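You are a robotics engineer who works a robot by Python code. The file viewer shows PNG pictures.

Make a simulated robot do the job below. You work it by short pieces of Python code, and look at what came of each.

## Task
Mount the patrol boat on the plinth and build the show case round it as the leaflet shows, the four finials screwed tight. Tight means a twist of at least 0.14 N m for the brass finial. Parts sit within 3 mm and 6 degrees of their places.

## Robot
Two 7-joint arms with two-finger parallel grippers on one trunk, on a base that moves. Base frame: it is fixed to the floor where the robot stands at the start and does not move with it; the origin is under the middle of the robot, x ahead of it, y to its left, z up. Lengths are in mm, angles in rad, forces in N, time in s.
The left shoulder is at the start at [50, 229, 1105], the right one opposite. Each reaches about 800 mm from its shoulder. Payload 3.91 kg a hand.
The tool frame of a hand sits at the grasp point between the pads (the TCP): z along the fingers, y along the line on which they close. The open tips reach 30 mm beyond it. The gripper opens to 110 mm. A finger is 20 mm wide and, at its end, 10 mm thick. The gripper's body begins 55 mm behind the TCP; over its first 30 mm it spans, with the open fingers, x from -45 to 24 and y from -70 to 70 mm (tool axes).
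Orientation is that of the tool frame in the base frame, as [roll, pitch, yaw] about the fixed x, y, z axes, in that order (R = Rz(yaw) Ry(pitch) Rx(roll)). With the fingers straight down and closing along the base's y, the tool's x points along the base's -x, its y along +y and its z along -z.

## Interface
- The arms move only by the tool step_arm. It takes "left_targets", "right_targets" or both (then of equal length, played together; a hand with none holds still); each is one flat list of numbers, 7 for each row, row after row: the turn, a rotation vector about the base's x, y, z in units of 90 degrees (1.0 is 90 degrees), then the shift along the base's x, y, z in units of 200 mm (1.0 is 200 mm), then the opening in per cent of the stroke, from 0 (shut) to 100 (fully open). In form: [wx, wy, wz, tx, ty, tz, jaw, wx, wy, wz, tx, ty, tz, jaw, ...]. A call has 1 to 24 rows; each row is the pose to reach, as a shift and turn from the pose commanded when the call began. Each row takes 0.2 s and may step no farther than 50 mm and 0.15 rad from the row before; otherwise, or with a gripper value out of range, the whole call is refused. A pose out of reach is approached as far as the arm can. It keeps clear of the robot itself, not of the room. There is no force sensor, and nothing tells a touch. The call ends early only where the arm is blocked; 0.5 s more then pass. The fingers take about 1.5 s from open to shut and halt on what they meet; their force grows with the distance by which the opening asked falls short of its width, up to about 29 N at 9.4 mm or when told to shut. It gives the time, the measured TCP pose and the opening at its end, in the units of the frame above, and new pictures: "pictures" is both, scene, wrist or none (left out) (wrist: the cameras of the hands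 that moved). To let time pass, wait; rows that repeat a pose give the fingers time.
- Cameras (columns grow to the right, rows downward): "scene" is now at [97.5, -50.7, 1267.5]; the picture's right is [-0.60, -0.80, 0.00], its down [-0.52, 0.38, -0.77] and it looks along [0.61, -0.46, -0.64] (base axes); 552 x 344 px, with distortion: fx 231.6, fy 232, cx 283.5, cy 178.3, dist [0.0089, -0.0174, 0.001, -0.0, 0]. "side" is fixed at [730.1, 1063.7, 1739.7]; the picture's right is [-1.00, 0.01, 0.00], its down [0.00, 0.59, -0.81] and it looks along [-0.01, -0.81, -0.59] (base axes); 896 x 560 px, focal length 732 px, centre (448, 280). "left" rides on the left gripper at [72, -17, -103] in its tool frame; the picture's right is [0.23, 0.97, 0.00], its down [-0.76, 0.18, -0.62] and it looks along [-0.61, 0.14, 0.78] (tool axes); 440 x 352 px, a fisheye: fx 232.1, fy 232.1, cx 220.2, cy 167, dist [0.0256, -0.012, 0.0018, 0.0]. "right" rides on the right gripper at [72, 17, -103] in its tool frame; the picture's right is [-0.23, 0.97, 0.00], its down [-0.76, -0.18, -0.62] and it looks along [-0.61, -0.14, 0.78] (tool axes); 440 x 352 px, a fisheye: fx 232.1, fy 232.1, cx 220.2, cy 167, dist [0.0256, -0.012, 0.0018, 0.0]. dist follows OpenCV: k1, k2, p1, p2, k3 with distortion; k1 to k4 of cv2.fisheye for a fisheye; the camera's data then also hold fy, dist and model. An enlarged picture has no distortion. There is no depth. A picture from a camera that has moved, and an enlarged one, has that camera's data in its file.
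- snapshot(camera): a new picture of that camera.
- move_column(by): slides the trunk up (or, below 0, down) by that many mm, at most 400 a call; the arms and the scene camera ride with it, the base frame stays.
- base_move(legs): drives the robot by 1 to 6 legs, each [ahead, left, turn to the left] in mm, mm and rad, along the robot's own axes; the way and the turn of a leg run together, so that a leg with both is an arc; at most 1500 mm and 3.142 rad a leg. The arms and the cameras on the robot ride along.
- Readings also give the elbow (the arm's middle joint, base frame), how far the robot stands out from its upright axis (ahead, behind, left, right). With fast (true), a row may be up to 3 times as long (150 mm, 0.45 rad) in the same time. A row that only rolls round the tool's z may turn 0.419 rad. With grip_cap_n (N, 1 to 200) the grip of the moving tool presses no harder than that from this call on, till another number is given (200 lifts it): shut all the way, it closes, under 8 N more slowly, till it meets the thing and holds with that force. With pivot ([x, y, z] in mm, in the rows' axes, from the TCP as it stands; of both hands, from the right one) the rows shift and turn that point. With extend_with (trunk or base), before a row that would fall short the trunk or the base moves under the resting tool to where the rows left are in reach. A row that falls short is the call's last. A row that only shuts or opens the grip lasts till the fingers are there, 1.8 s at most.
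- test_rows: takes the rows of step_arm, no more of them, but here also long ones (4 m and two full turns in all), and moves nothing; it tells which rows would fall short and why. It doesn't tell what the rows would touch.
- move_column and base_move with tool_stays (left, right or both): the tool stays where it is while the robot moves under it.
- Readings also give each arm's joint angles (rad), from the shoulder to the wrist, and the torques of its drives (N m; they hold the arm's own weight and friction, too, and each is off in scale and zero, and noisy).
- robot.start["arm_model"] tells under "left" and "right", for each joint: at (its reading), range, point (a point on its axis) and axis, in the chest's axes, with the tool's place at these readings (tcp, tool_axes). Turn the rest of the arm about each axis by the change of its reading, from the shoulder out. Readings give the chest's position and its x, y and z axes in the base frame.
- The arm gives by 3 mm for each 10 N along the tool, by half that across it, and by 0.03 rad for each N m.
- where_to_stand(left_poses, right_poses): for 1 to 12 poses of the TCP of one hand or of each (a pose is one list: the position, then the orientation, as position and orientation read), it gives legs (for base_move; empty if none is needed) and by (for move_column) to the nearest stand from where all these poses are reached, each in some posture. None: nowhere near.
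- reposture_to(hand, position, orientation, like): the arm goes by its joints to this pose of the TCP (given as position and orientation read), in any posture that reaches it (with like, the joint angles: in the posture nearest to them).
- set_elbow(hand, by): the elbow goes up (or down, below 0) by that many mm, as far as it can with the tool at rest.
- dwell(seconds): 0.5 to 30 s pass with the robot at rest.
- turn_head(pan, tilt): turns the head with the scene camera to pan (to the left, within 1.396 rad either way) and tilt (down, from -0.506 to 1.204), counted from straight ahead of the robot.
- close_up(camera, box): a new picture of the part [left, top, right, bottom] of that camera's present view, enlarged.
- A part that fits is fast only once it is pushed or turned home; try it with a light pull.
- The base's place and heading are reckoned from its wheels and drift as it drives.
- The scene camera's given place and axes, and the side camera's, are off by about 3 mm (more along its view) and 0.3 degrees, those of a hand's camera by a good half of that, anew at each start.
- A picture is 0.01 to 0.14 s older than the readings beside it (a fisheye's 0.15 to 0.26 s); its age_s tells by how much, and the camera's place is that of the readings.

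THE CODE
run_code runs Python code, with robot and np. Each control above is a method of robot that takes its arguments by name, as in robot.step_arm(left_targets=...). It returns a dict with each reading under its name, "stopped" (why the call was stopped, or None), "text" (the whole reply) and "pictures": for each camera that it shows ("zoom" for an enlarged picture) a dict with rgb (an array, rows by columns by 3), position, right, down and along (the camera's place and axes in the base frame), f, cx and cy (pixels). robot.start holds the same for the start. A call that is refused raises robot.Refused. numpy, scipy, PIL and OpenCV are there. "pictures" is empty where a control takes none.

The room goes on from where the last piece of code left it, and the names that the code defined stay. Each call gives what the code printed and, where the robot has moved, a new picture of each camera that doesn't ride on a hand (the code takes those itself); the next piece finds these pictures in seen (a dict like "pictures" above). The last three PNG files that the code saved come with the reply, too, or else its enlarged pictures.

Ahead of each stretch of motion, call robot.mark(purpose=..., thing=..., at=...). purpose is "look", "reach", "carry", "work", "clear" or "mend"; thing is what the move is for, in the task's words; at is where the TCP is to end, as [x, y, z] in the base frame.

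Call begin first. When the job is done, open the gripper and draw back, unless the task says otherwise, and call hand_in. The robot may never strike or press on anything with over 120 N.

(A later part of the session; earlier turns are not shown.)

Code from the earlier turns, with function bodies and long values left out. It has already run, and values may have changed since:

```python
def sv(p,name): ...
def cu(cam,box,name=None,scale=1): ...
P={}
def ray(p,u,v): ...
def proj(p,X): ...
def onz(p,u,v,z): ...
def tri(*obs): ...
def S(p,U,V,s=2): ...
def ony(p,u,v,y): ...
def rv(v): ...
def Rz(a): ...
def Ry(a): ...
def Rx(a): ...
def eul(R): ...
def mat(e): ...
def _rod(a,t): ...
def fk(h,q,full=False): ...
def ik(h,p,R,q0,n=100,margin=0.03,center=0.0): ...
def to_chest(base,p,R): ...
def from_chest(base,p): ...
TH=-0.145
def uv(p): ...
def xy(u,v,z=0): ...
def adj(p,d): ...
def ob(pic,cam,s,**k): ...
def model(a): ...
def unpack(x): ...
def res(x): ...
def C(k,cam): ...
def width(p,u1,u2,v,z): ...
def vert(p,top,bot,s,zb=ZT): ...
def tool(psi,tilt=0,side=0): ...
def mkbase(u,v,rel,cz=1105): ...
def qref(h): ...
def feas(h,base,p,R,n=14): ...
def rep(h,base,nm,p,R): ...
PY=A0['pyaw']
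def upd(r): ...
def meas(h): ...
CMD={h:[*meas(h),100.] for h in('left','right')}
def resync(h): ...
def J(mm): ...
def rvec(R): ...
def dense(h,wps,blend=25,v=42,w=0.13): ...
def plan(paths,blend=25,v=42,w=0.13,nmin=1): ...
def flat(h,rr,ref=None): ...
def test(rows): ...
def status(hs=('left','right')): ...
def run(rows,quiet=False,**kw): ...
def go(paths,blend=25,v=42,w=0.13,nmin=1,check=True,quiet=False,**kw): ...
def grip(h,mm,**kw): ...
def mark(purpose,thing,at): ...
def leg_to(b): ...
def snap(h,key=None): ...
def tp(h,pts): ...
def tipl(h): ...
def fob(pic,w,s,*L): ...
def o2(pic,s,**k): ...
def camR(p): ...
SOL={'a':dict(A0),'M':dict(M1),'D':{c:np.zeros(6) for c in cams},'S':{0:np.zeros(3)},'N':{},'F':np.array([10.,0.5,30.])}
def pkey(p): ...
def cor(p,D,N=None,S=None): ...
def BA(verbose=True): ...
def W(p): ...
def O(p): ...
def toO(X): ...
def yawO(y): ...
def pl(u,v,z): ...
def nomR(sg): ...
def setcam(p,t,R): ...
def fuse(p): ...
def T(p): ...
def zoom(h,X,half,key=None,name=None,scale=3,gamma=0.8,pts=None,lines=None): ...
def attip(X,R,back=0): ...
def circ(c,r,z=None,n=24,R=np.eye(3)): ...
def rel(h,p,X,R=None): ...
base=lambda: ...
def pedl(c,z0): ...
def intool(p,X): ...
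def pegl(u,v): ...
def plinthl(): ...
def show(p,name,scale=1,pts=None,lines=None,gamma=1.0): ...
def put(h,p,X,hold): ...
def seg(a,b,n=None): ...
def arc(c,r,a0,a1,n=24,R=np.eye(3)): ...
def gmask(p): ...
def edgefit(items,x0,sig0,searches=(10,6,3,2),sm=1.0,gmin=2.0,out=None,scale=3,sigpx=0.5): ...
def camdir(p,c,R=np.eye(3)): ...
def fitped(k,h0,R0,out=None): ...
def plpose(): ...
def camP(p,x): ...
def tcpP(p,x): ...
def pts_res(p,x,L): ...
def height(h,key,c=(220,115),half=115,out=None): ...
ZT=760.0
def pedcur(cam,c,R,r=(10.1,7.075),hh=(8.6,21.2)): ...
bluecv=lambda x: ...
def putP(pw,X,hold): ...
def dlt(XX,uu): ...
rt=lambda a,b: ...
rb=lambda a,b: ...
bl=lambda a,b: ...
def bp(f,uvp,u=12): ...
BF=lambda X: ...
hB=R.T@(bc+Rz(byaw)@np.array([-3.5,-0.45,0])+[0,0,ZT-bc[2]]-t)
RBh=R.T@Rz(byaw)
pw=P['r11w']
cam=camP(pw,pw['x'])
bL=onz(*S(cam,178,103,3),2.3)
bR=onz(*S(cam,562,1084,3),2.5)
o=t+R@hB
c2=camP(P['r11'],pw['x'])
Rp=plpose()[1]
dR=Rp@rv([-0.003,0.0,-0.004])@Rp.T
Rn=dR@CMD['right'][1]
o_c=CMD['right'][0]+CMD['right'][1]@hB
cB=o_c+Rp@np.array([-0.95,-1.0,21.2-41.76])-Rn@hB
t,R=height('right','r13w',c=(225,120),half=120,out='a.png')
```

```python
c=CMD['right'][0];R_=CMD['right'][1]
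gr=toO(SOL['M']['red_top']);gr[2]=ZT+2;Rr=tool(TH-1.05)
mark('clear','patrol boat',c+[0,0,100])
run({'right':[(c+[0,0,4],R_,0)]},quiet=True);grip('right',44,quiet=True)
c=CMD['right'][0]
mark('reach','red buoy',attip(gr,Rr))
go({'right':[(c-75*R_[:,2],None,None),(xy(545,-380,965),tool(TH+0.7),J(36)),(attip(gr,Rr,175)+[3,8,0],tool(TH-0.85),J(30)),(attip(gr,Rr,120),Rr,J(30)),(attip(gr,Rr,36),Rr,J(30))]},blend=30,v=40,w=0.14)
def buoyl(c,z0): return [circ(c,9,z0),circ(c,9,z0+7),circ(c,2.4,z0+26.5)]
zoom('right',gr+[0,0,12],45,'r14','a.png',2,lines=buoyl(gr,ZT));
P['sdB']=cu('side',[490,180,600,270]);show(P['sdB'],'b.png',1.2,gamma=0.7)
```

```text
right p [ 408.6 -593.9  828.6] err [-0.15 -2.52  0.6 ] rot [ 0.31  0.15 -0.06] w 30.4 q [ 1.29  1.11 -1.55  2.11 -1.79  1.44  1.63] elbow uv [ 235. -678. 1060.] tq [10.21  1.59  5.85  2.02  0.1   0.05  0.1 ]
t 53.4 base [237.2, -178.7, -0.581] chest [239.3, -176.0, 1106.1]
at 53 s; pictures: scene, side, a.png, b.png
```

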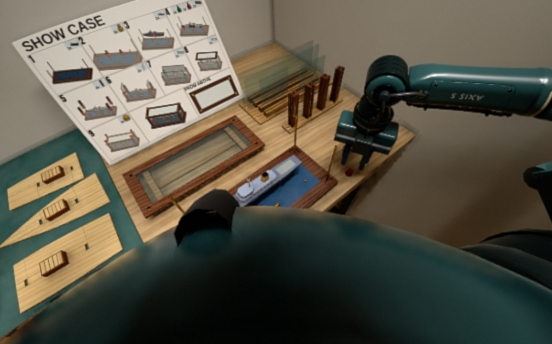

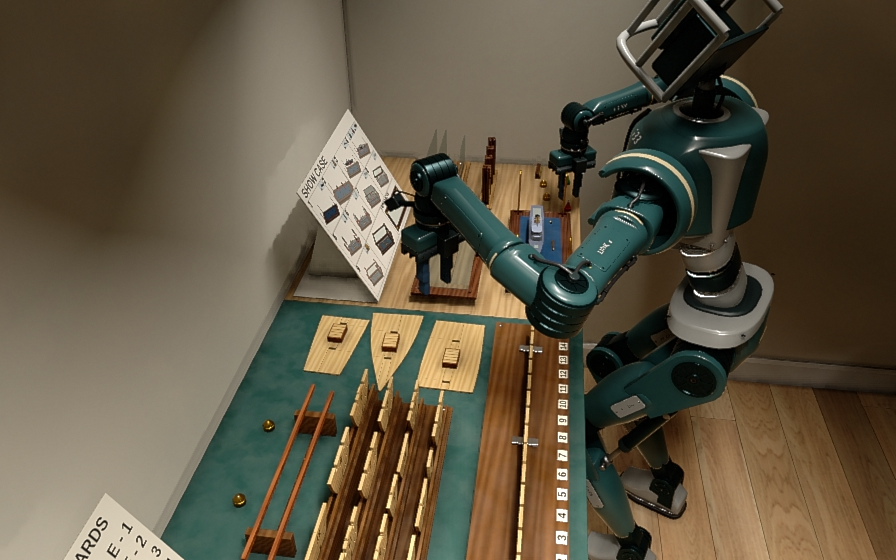

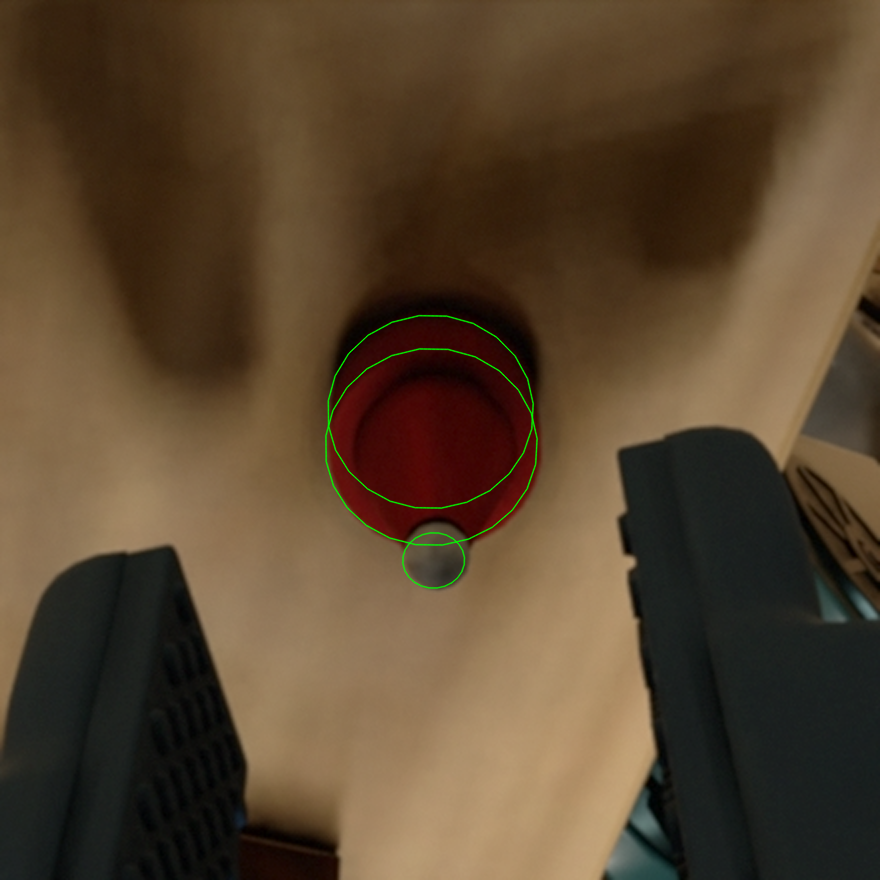

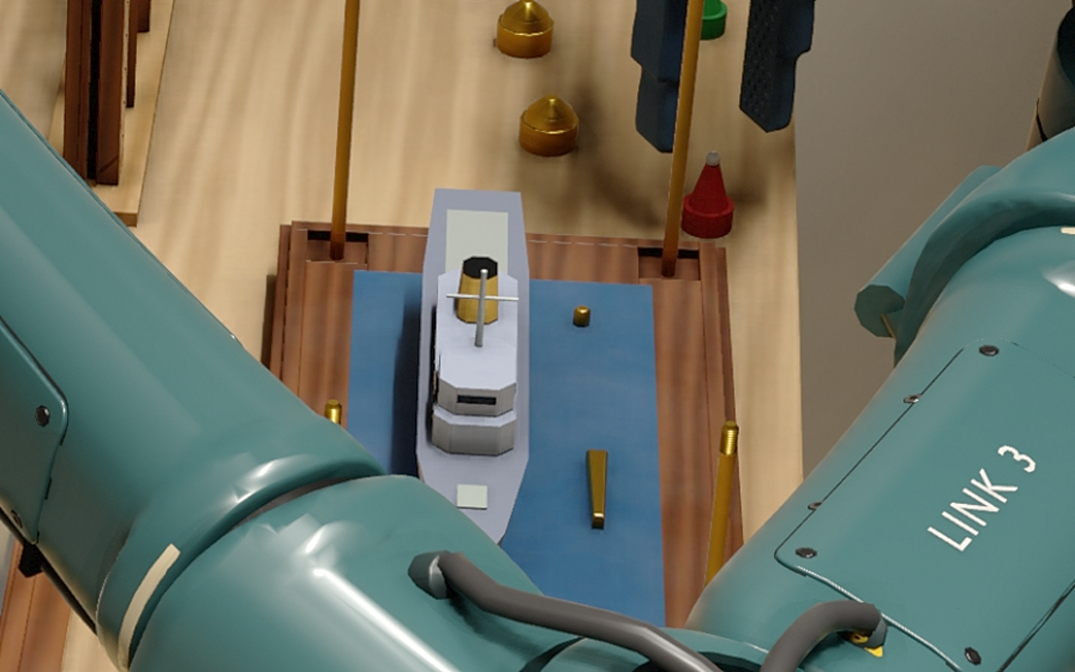

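```python
p=P['r14'];X=onz(*S(O(p),436,554,2),ZT+26);X[2]=ZT+2;print(X-gr,p['raw'],p['cmd'][0])
mark('reach','red buoy',attip(X,Rr))
go({'right':[(rel('right',p,attip(X,Rr)),Rr,J(27))]},v=14,quiet=True)
grip('right',0)
zoom('right',X+[0,0,10],40,'r15','a.png',2,lines=buoyl(X,ZT));print(P['r15']['raw'],CMD['right'][0])
hR=np.array([0,0,CMD['right'][0][2]-ZT])
Rq=tool(yawO(PY)-0.35);tq=pl(-26,104,33)-Rq@hR;c=CMD['right'][0]
paths={'right':[(c+[0,0,175],None,None),(pl(-35,-60,185),tool(TH-0.7),None),(tq+[0,0,105],Rq,None),(tq,Rq,None)]}
rows=plan(paths,blend=35,v=40);print(test(rows))
for p_,R_,j in rows['right']: print(uv(p_+30*R_[:,2]).round(),end=' ')
```

```text
[-0.18 -0.3   0.  ] (array([ 411.38, -592.66,  828.89]), array([ 408.6, -593.9,  828.6])) [ 408.75 -591.38  828.  ]
right p [ 406.3 -590.7  789.8] err [-1.02 -0.91 -1.46] rot [-0.07 -0.13  0.  ] w 16.8 q [ 1.21  1.09 -1.59  2.09 -1.89  1.36  1.65] elbow uv [ 234. -672. 1048.] tq [9.75 1.22 5.46 2.02 0.11 0.   0.08]
t 55.2 base [237.2, -178.7, -0.581] chest [239.3, -176.0, 1106.1]
(array([ 408.21, -589.85,  791.52]), array([ 406.3, -590.7,  789.8])) [ 407.32 -589.79  791.26]
every row is in reach
[ 488. -525.  775.] [ 488. -525.  807.] [ 488. -525.  845.] [ 488. -525.  883.] [ 489. -521.  920.] [ 496. -490.  937.] [ 504. -453.  937.] [ 513. -416.  938.] [ 520. -379.  938.] [ 524. -341.  936.] [ 525. -303.  932.] [ 526. -266.  928.] [ 527. -228.  923.] [ 527. -208.  894.] [ 527. -207.  856.] [ 527. -207.  828.] [ 527. -207.  818.]
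at 55 s; pictures: scene, side, a.png
```

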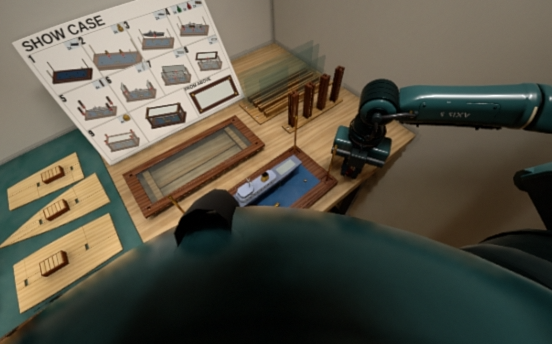

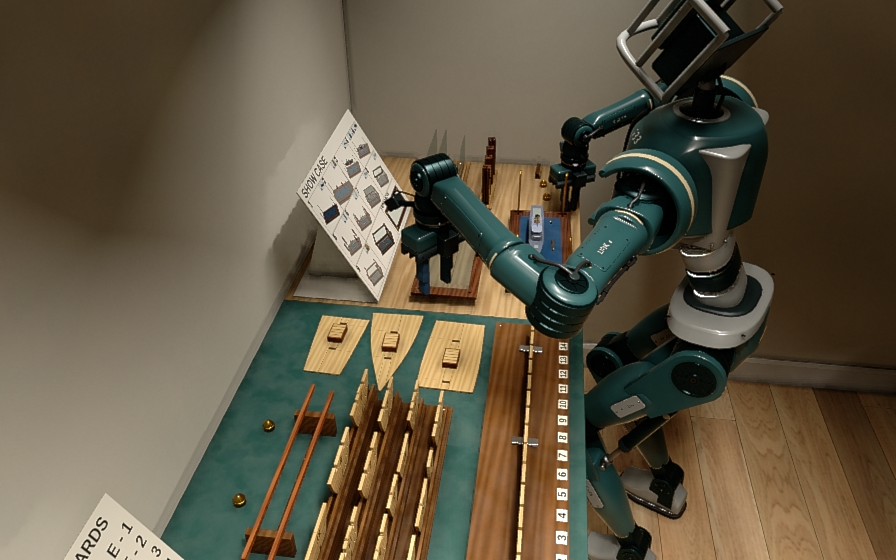

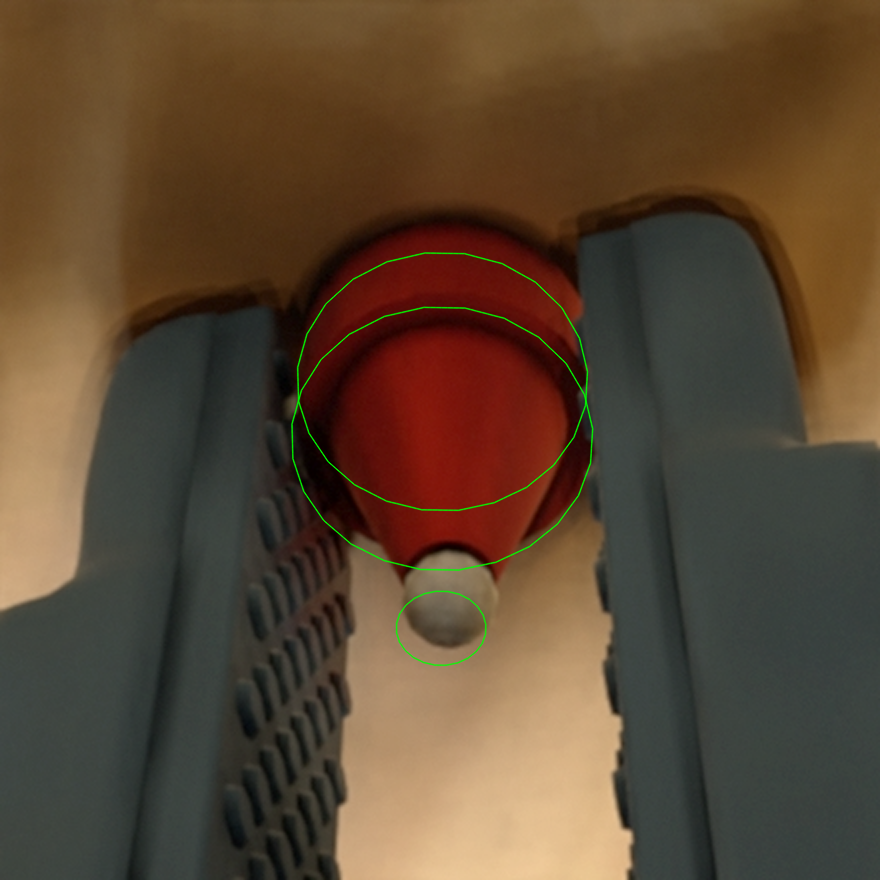

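```python
q=T(P['r15']);print(onz(*S(q,450,597,2),31.3-26),onz(*S(q,445,223,2),31.3))
mark('carry','red buoy',tq)
run(rows)
zoom('right',pl(-26,104,20),45,'r16','a.png',3,lines=pegl(-26,104))
t,R=height('right','r16w',c=(220,120),half=120,out='b.png')
```

```text
[2.87 0.07 5.3 ] [11.96  1.92 31.3 ]
right p [ 491.9 -281.3  845.7] err [ 0.1   0.08 -2.04] rot [ 0.05  0.17 -0.05] w 16.8 q [ 1.41  0.09 -1.68  2.   -1.76  1.52  1.81] elbow uv [ 485. -507. 1054.] tq [11.79 -1.51  6.15  1.6   0.17  0.06  0.14]
t 59.2 base [237.2, -178.7, -0.581] chest [239.3, -176.0, 1106.0]
n 77 mad px 0.18
r16w tcp in plinth [-25.46 101.09  62.06] corr [-0.27 -2.74 -0.63] [-0.16  0.07  0.14] [0.14 0.21 0.18]
at 59 s; pictures: scene, side, a.png, b.png
```

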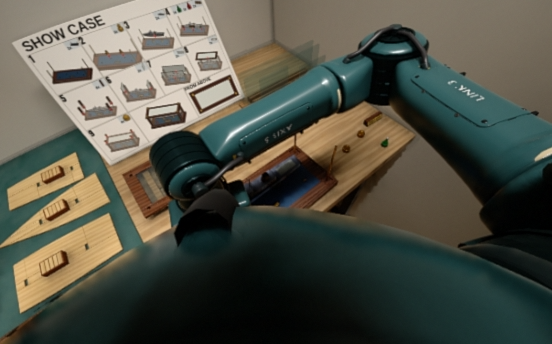

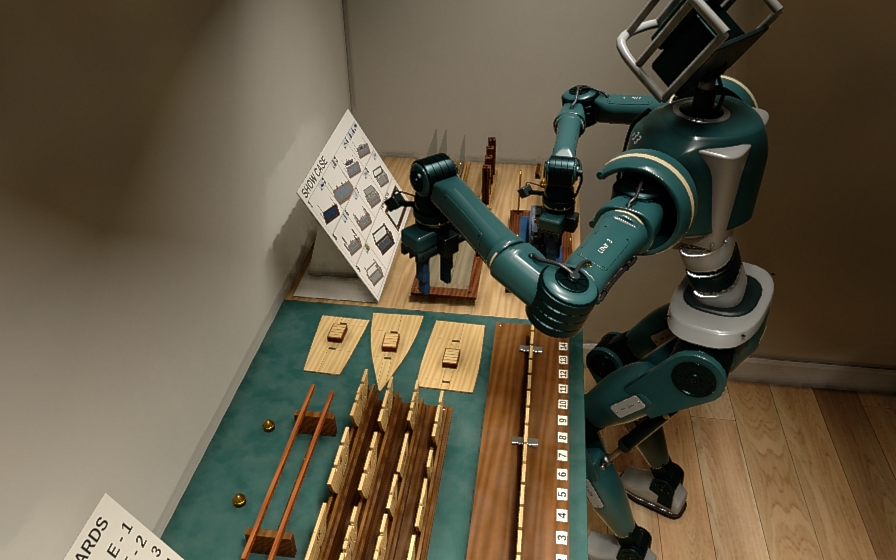

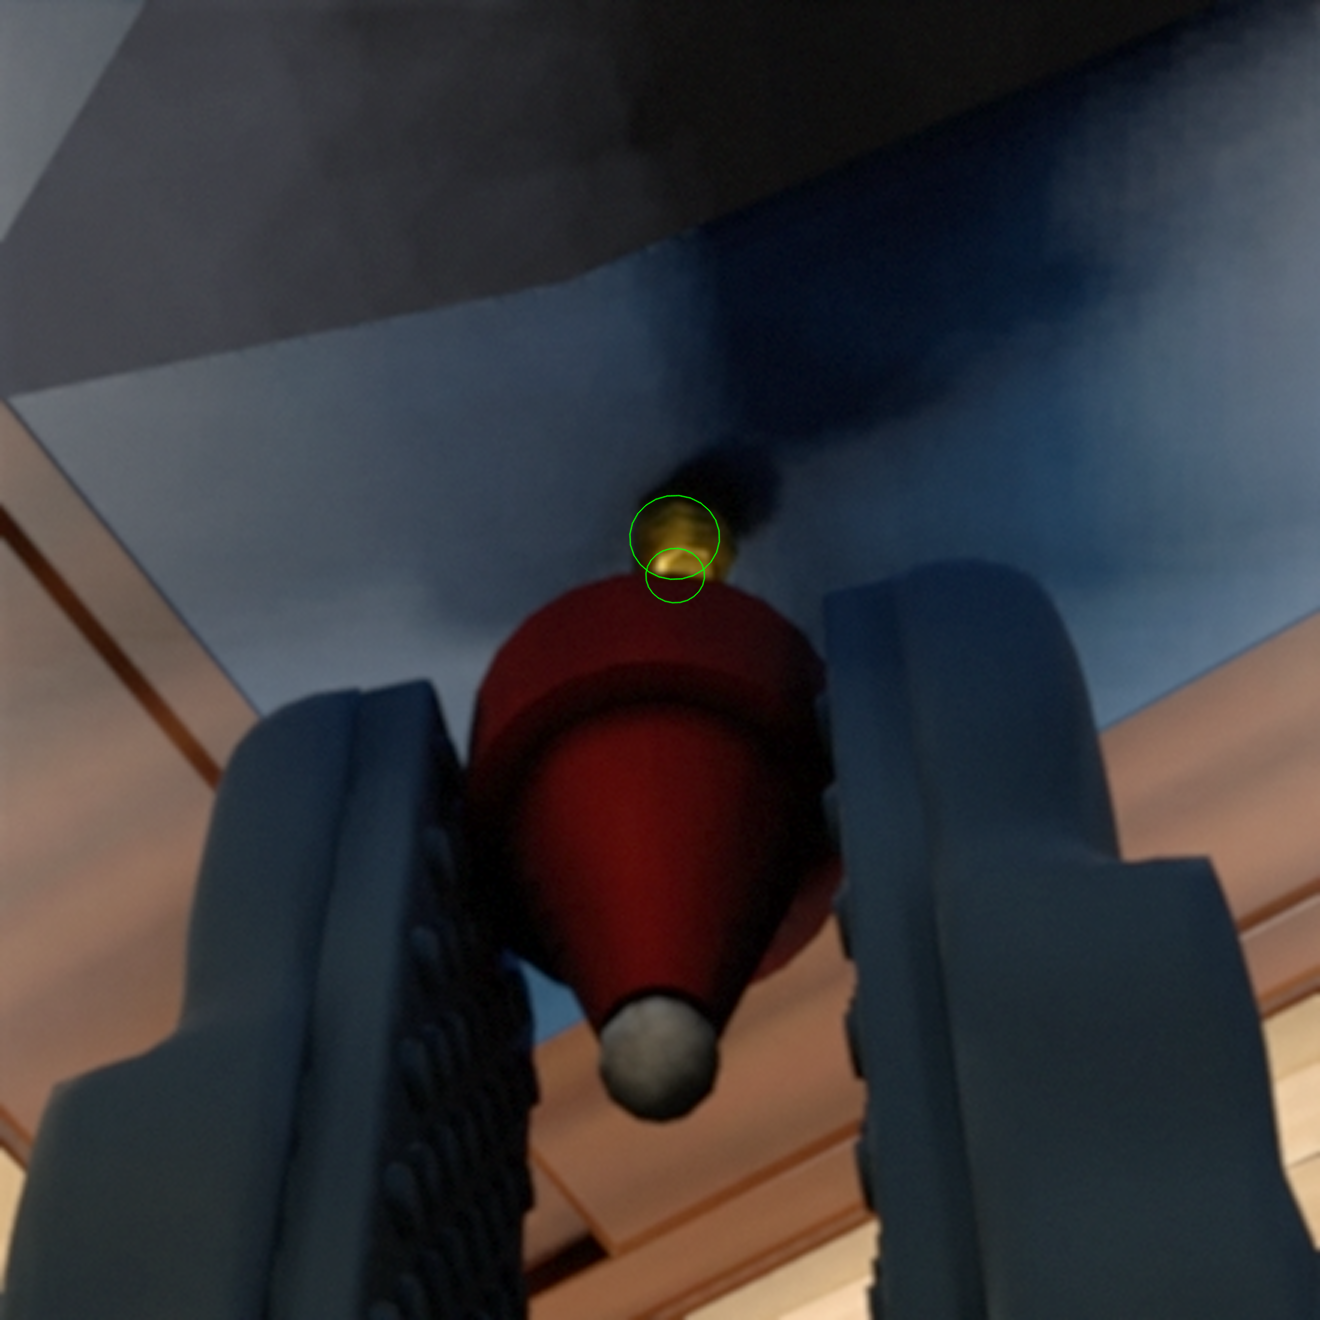

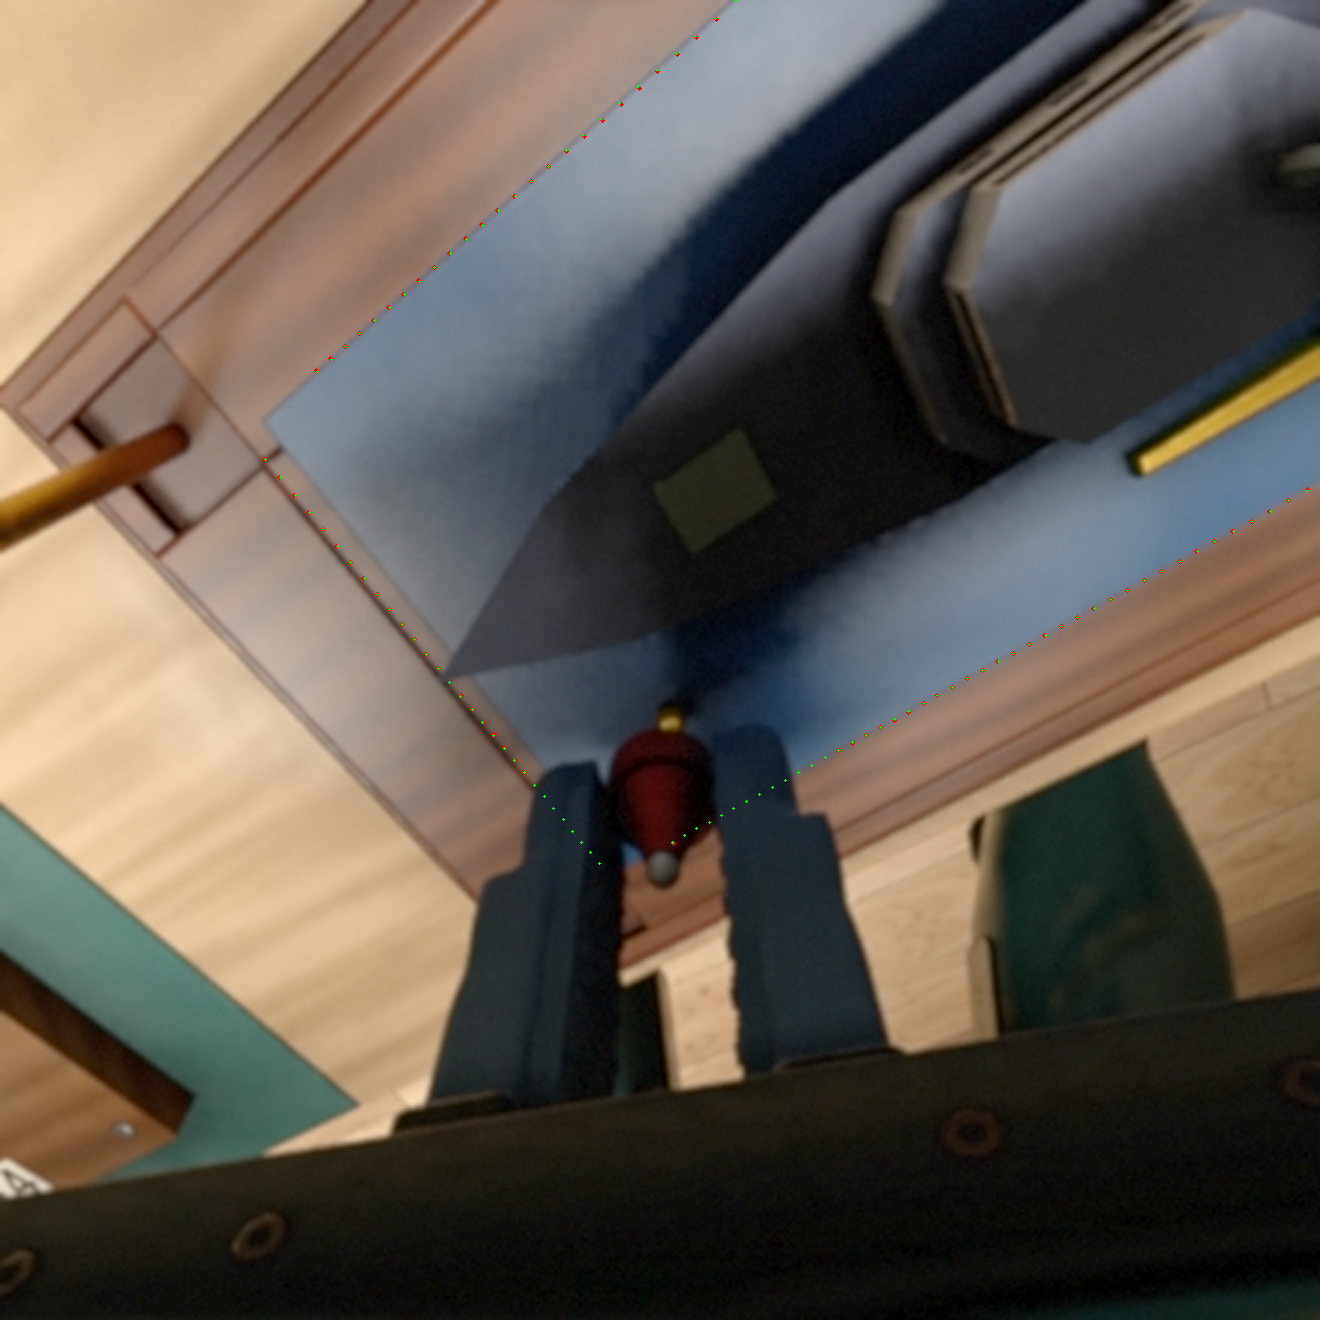

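```python
def bluepic(p):
    q=dict(p);a=p['rgb'].astype(float);d=np.clip(128+300*(a[...,2]-a[...,0])/(a.sum(2)/3+30),0,255);q['rgb']=np.repeat((255*(d/255)**(1/0.7))[...,None],3,2);return q
def height(h,key,c=(220,120),half=120,out=None,new=True,extra=None):
    p=zoom(h,list(c),half,key) if new else P[key]
    x,sd=edgefit([(bluepic(p),lambda x:camP(p,x),bluecv,True)],np.zeros(6),[2,1.5,2,.002,.002,.003],searches=(7,4),gmin=8)
    x,sd=edgefit([(p,lambda x:camP(p,x),bluecv,True)],x,[2,1.5,2,.002,.002,.003],searches=(2,2),out=[out])
    c_,R_=plpose();p['x']=x;t,R=tcpP(p,x)
    print(key,'tcp in plinth',t,'vs cmd',t-R_.T@(p['cmd'][0]-c_),'corr',x[:3],np.degrees(x[3:]),sd[:3]);return t,R
t,R=height('right','r16w',new=False)
cam=camP(P['r16'],P['r16w']['x']);print('peg',onz(*S(cam,683,577,3),5))
q=T(P['r16']);b=onz(*S(q,659,1058,3),5.3);print(b,onz(*S(q,652,573,3),31.3))
hR=np.array([2.9,0.05,31.3])
c=putP(P['r16w'],[-25.95,103.95,0],hR);print(c-CMD['right'][0])
go({'right':[(c+[0,0,9],None,None,8)]})
t,R=height('right','r17w');print('buoy',t+R@hR)
```

```text
n 76 mad px 0.05
n 74 mad px 0.26
r16w tcp in plinth [-25.6  104.4   62.28] vs cmd [ 0.4   0.4  -1.98] corr [-0.4   0.56 -0.42] [-0.12 -0.01  0.23] [0.14 0.23 0.19]
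peg [-26.47 103.96   5.  ]
[ 2.98 -0.02  5.3 ] [11.93  1.77 31.3 ]
[ -2.91   0.98 -30.98]
right p [ 489.2 -280.1  824.7] err [ 0.3   0.3  -1.07] rot [ 0.05  0.17 -0.05] w 16.8 q [ 1.38  0.08 -1.73  1.99 -1.81  1.49  1.82] elbow uv [ 487. -504. 1045.] tq [11.11 -2.13  5.78  1.72  0.08  0.02  0.13]
t 60.4 base [237.2, -178.7, -0.581] chest [239.3, -176.0, 1106.0]
n 68 mad px 0.05
n 70 mad px 0.21
r17w tcp in plinth [-28.67 105.23  42.02] vs cmd [ 0.33  0.59 -0.26] corr [-0.54 -0.02 -0.2 ] [-0.08  0.01  0.19] [0.11 0.19 0.16]
buoy [-26.07 104.16  10.71]
at 60 s; pictures: scene, side, 199_zoom.png
```

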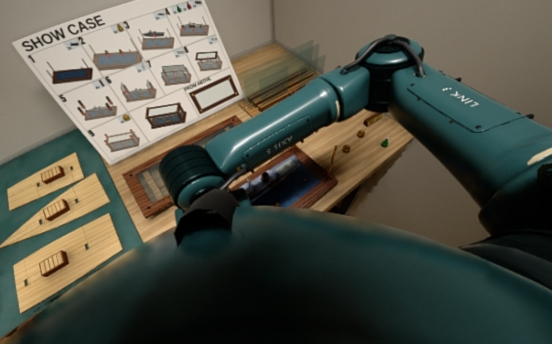

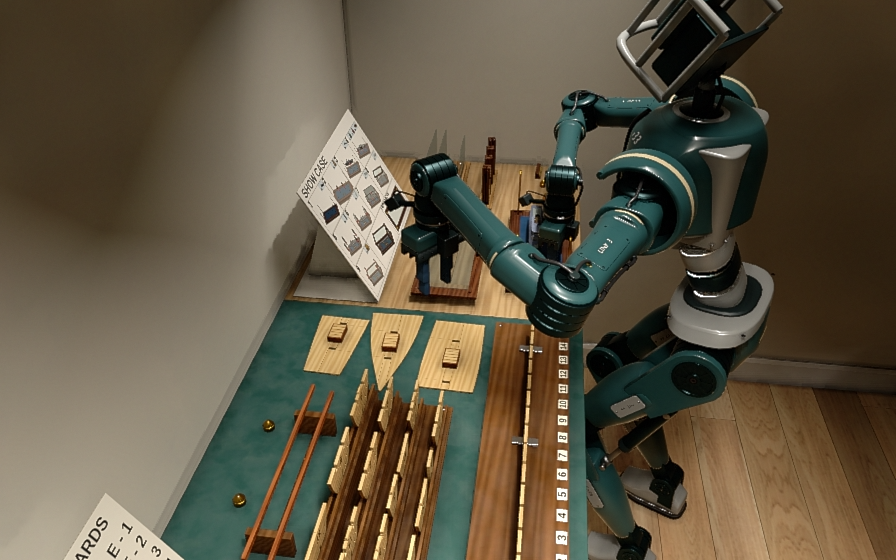

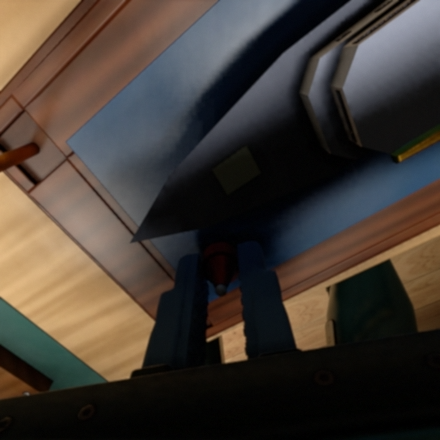

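```python
def plan(paths,blend=25,v=42,w=0.13,nmin=1):
    DD={h:dense(h,wp,blend,v,w) for h,wp in paths.items()}
    S_=max(d[1][-1] for d in DD.values());N=nmin
    while True:
        out_=min(3.4,max(1.2,N/3));vel=np.array([min(1,(i+0.7)/min(2.0,max(1,N/3)),((N-i-0.3)/out_)**1.6) for i in range(N)])
        if vel.sum()>=S_: break
        N+=1
    fr=np.cumsum(vel)/vel.sum();rows={}
    for h,(out,s,lerp) in DD.items():
        rr=[]
        for f_ in fr:
            x=f_*s[-1];i=min(max(np.searchsorted(s,x)-1,0),len(s)-2);rr.append(lerp(out[i],out[i+1],min(1,(x-s[i])/(s[i+1]-s[i]))))
        rows[h]=rr
    return rows
c=putP(P['r17w'],[-26.1,104.0,0],hR)
mark('work','red buoy',c)
go({'right':[(c+[0,0,-4],None,None,3.5)]})
t,R=height('right','r18w');zoom('right',[220,165],45,'r18','a.png',2);print('buoy',t+R@hR)
```

```text
right p [ 488.7 -280.3  815.4] err [-0.15  0.26  4.35] rot [-0.11  0.12 -0.11] w 16.8 q [ 1.36  0.08 -1.75  1.98 -1.84  1.48  1.81] elbow uv [ 483. -501. 1042.] tq [ 9.12 -1.78  3.25  0.86 -0.04 -0.3   0.1 ]
t 61.9 base [237.2, -178.7, -0.581] chest [238.8, -175.9, 1106.2]
n 64 mad px 0.05
n 64 mad px 0.16
r18w tcp in plinth [-29.08 105.42  31.08] vs cmd [-0.06  0.95  3.51] corr [-0.47  0.75 -0.99] [-0.04  0.01  0.25] [0.09 0.18 0.14]
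buoy [-26.42 104.3   -0.23]
at 62 s; pictures: scene, side, a.png
```

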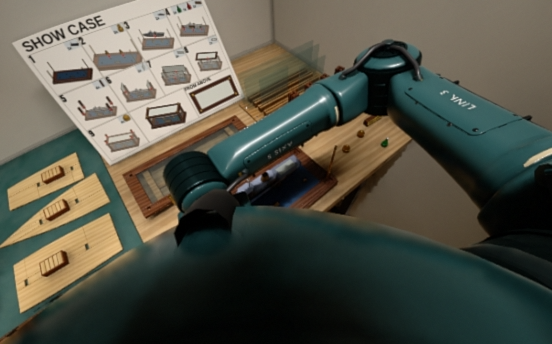

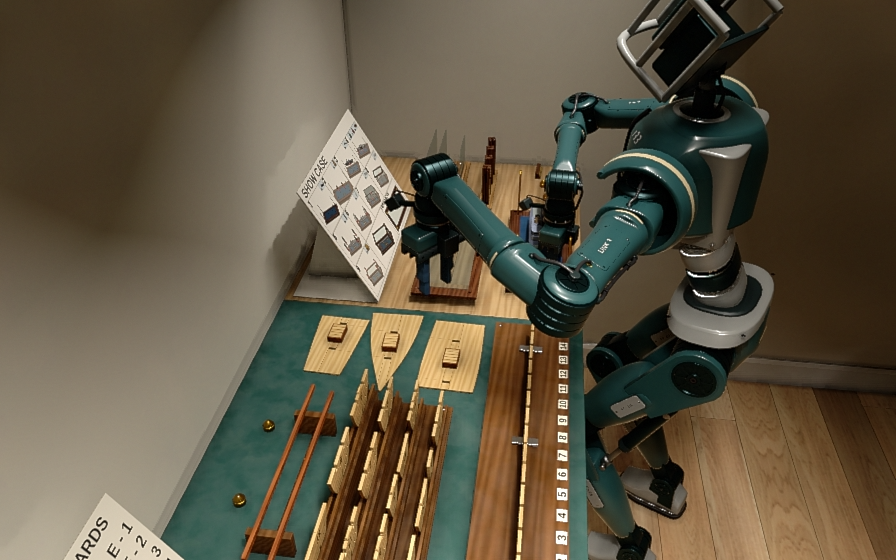

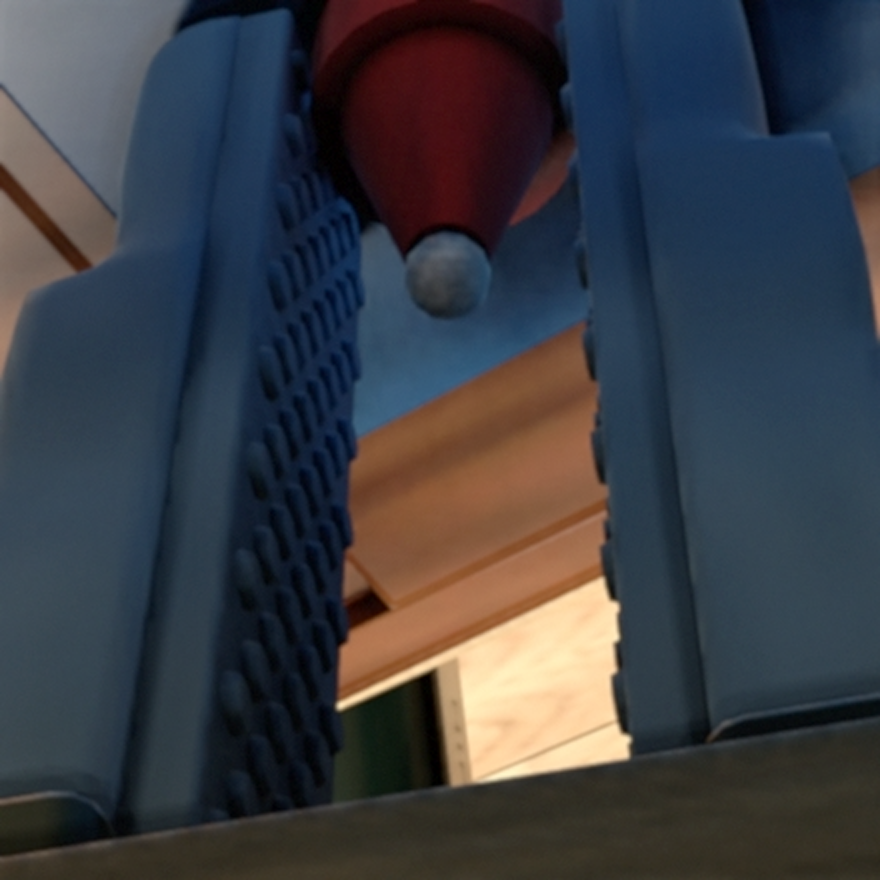

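```python
def release(h,up,mm):
    run({h:[(CMD[h][0]+[0,0,up],CMD[h][1],CMD[h][2])]},quiet=True);grip(h,mm,quiet=True)
gg=toO(SOL['M']['green_top']);gg[2]=ZT+2;Rg=tool(yawO(PY)+0.35)
mark('clear','red buoy',CMD['right'][0]+[0,0,120]);release('right',3.5,26)
c=CMD['right'][0]
mark('reach','green buoy',attip(gg,Rg))
go({'right':[(c+[0,0,135],None,J(28)),(xy(505,-470,968),tool(TH+0.1),J(30)),(attip(gg,Rg,150),Rg,J(30)),(attip(gg,Rg,34),Rg,J(30))]},blend=40,v=42)
zoom('right',gg+[0,0,12],45,'r19','a.png',2,lines=buoyl(gg,ZT));print(P['r19']['raw'])
s=snap('right');show(s,'b.png',2,gamma=0.8)
```

```text
right p [ 388.  -734.3  825.4] err [-1.4   0.78 -0.6 ] rot [0.04 0.24 0.18] w 28.8 q [ 1.27  1.23 -1.48  1.75 -1.71  1.4  -0.29] elbow uv [ 198. -675. 1068.] tq [ 9.73  2.32  6.13  0.86  0.06 -0.14  0.04]
t 67.2 base [237.2, -178.7, -0.581] chest [239.1, -176.5, 1103.9]
(array([ 389.57, -734.36,  825.03]), array([ 388. , -734.3,  825.4]))
at 67 s; pictures: scene, side, a.png, b.png
```

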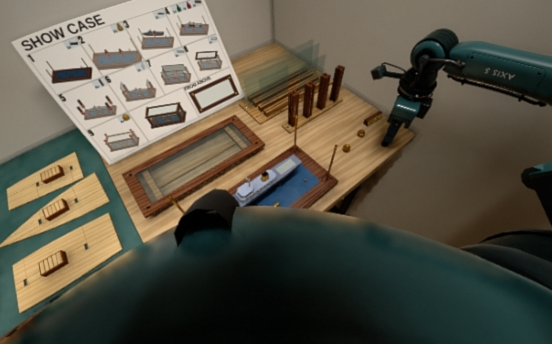

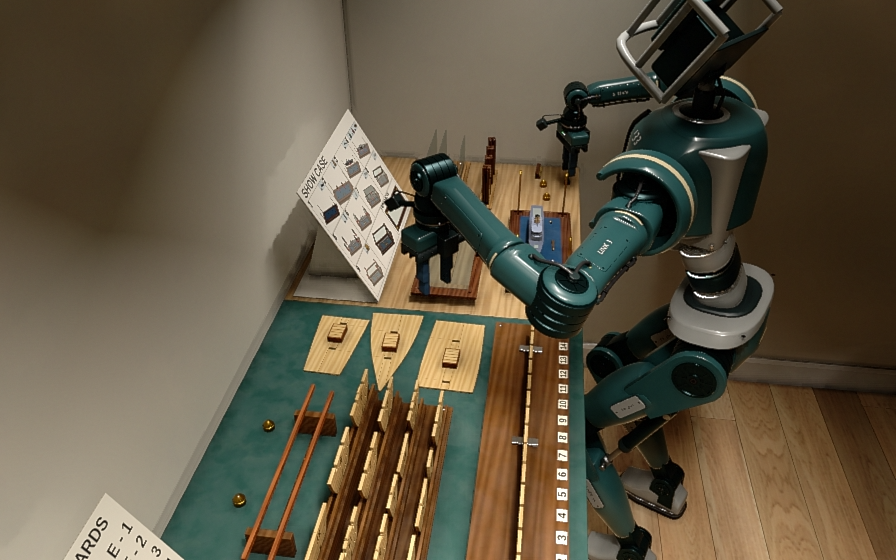

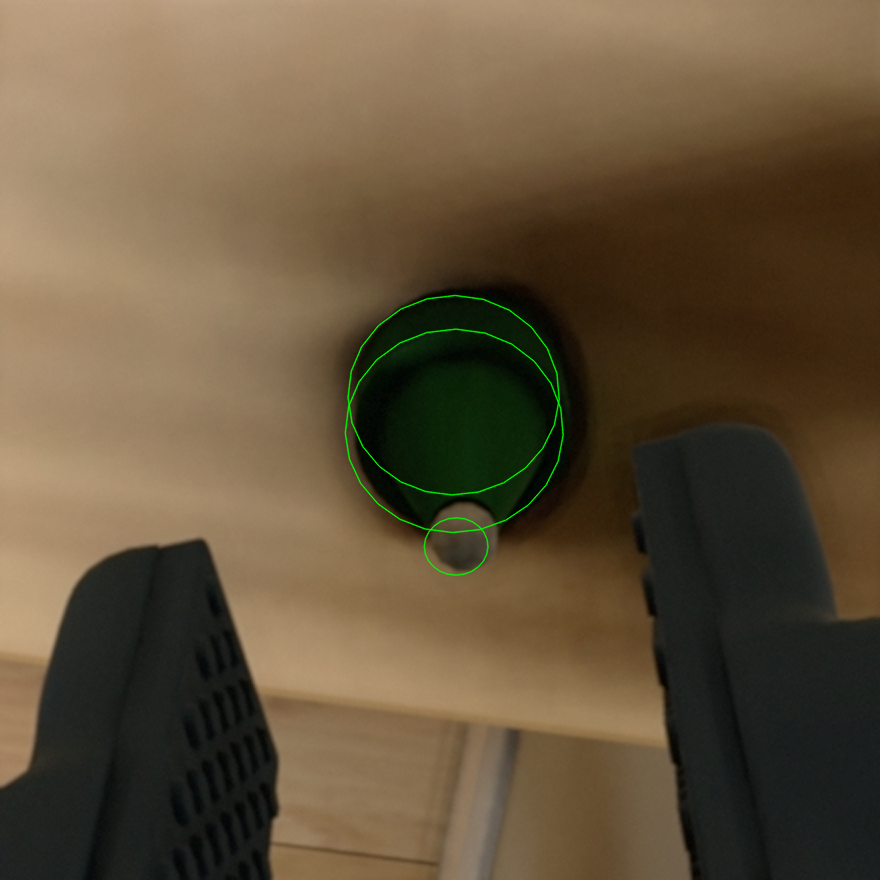

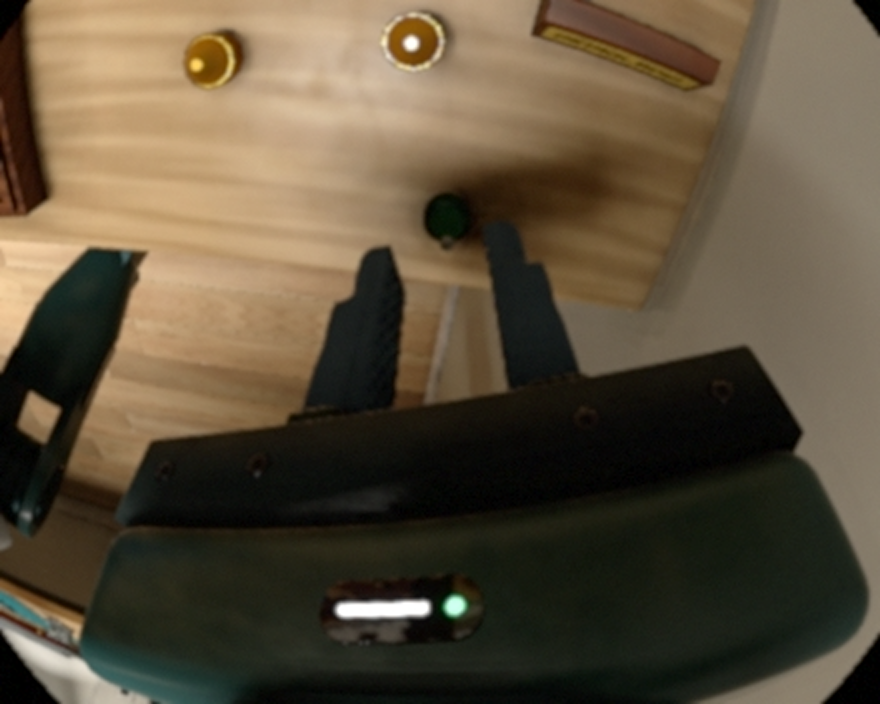

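```python
zoom('right',[312,55],55,'r19p','b.png',3);zoom('right',[206,28],28,'r19f','c.png',1.5)
p=P['r19'];X=onz(*S(O(p),464,536,2),ZT+26);X[2]=ZT+2;print(X-gg)
c=0.5*(rel('right',p,attip(X,Rg))+attip(X,Rg));c[2]=ZT+32
go({'right':[(c,Rg,J(26))]},v=14,quiet=True)
grip('right',0)
zoom('right',X+[0,0,10],40,'r20');print(P['r20']['raw'],CMD['right'][0])
hR=np.array([0,0,32.]);tq=pl(-26,-104,36)-Rg@hR;c=CMD['right'][0]
mark('carry','green buoy',tq)
go({'right':[(c+[0,0,150],None,None),(pl(-32,-190,185),None,None),(tq+[0,0,115],Rg,None),(tq,Rg,None)]},blend=30,v=40)
zoom('right',pl(-26,-104,20),45,'r21','a.png',3,lines=pegl(-26,-104))
t,R=height('right','r21w')
```

```text
[ 0.6  -0.62  0.  ]
right p [ 389.8 -737.2  790.5] err [-0.52 -1.12 -1.5 ] rot [0.01 0.36 0.06] w 16.9 q [ 1.21  1.2  -1.5   1.7  -1.74  1.33 -0.3 ] elbow uv [ 207. -677. 1058.] tq [10.41  2.47  6.2   1.35  0.08 -0.04  0.07]
t 69.1 base [237.2, -178.7, -0.581] chest [239.1, -176.5, 1103.9]
(array([ 391.31, -737.23,  791.47]), array([ 389.8, -737.2,  790.5])) [ 390.32 -736.08  792.  ]
right p [ 466.3 -488.3  850.4] err [-1.33 -0.33 -1.09] rot [-0.05  0.11  0.06] w 16.9 q [ 1.33  0.75 -1.54  2.12 -1.79  1.55  0.56] elbow uv [ 338. -647. 1049.] tq [11.37 -0.43  5.71  1.64  0.04 -0.08  0.07]
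t 72.6 base [237.2, -178.7, -0.581] chest [238.9, -176.7, 1106.2]
n 99 mad px 0.07
n 99 mad px 0.19
r21w tcp in plinth [ -26.87 -104.18   68.24] vs cmd [-0.87 -0.18  0.24] corr [0.14 0.25 0.66] [-0.07 -0.02  0.18] [0.14 0.17 0.19]
at 73 s; pictures: scene, side, b.png, c.png, a.png
```

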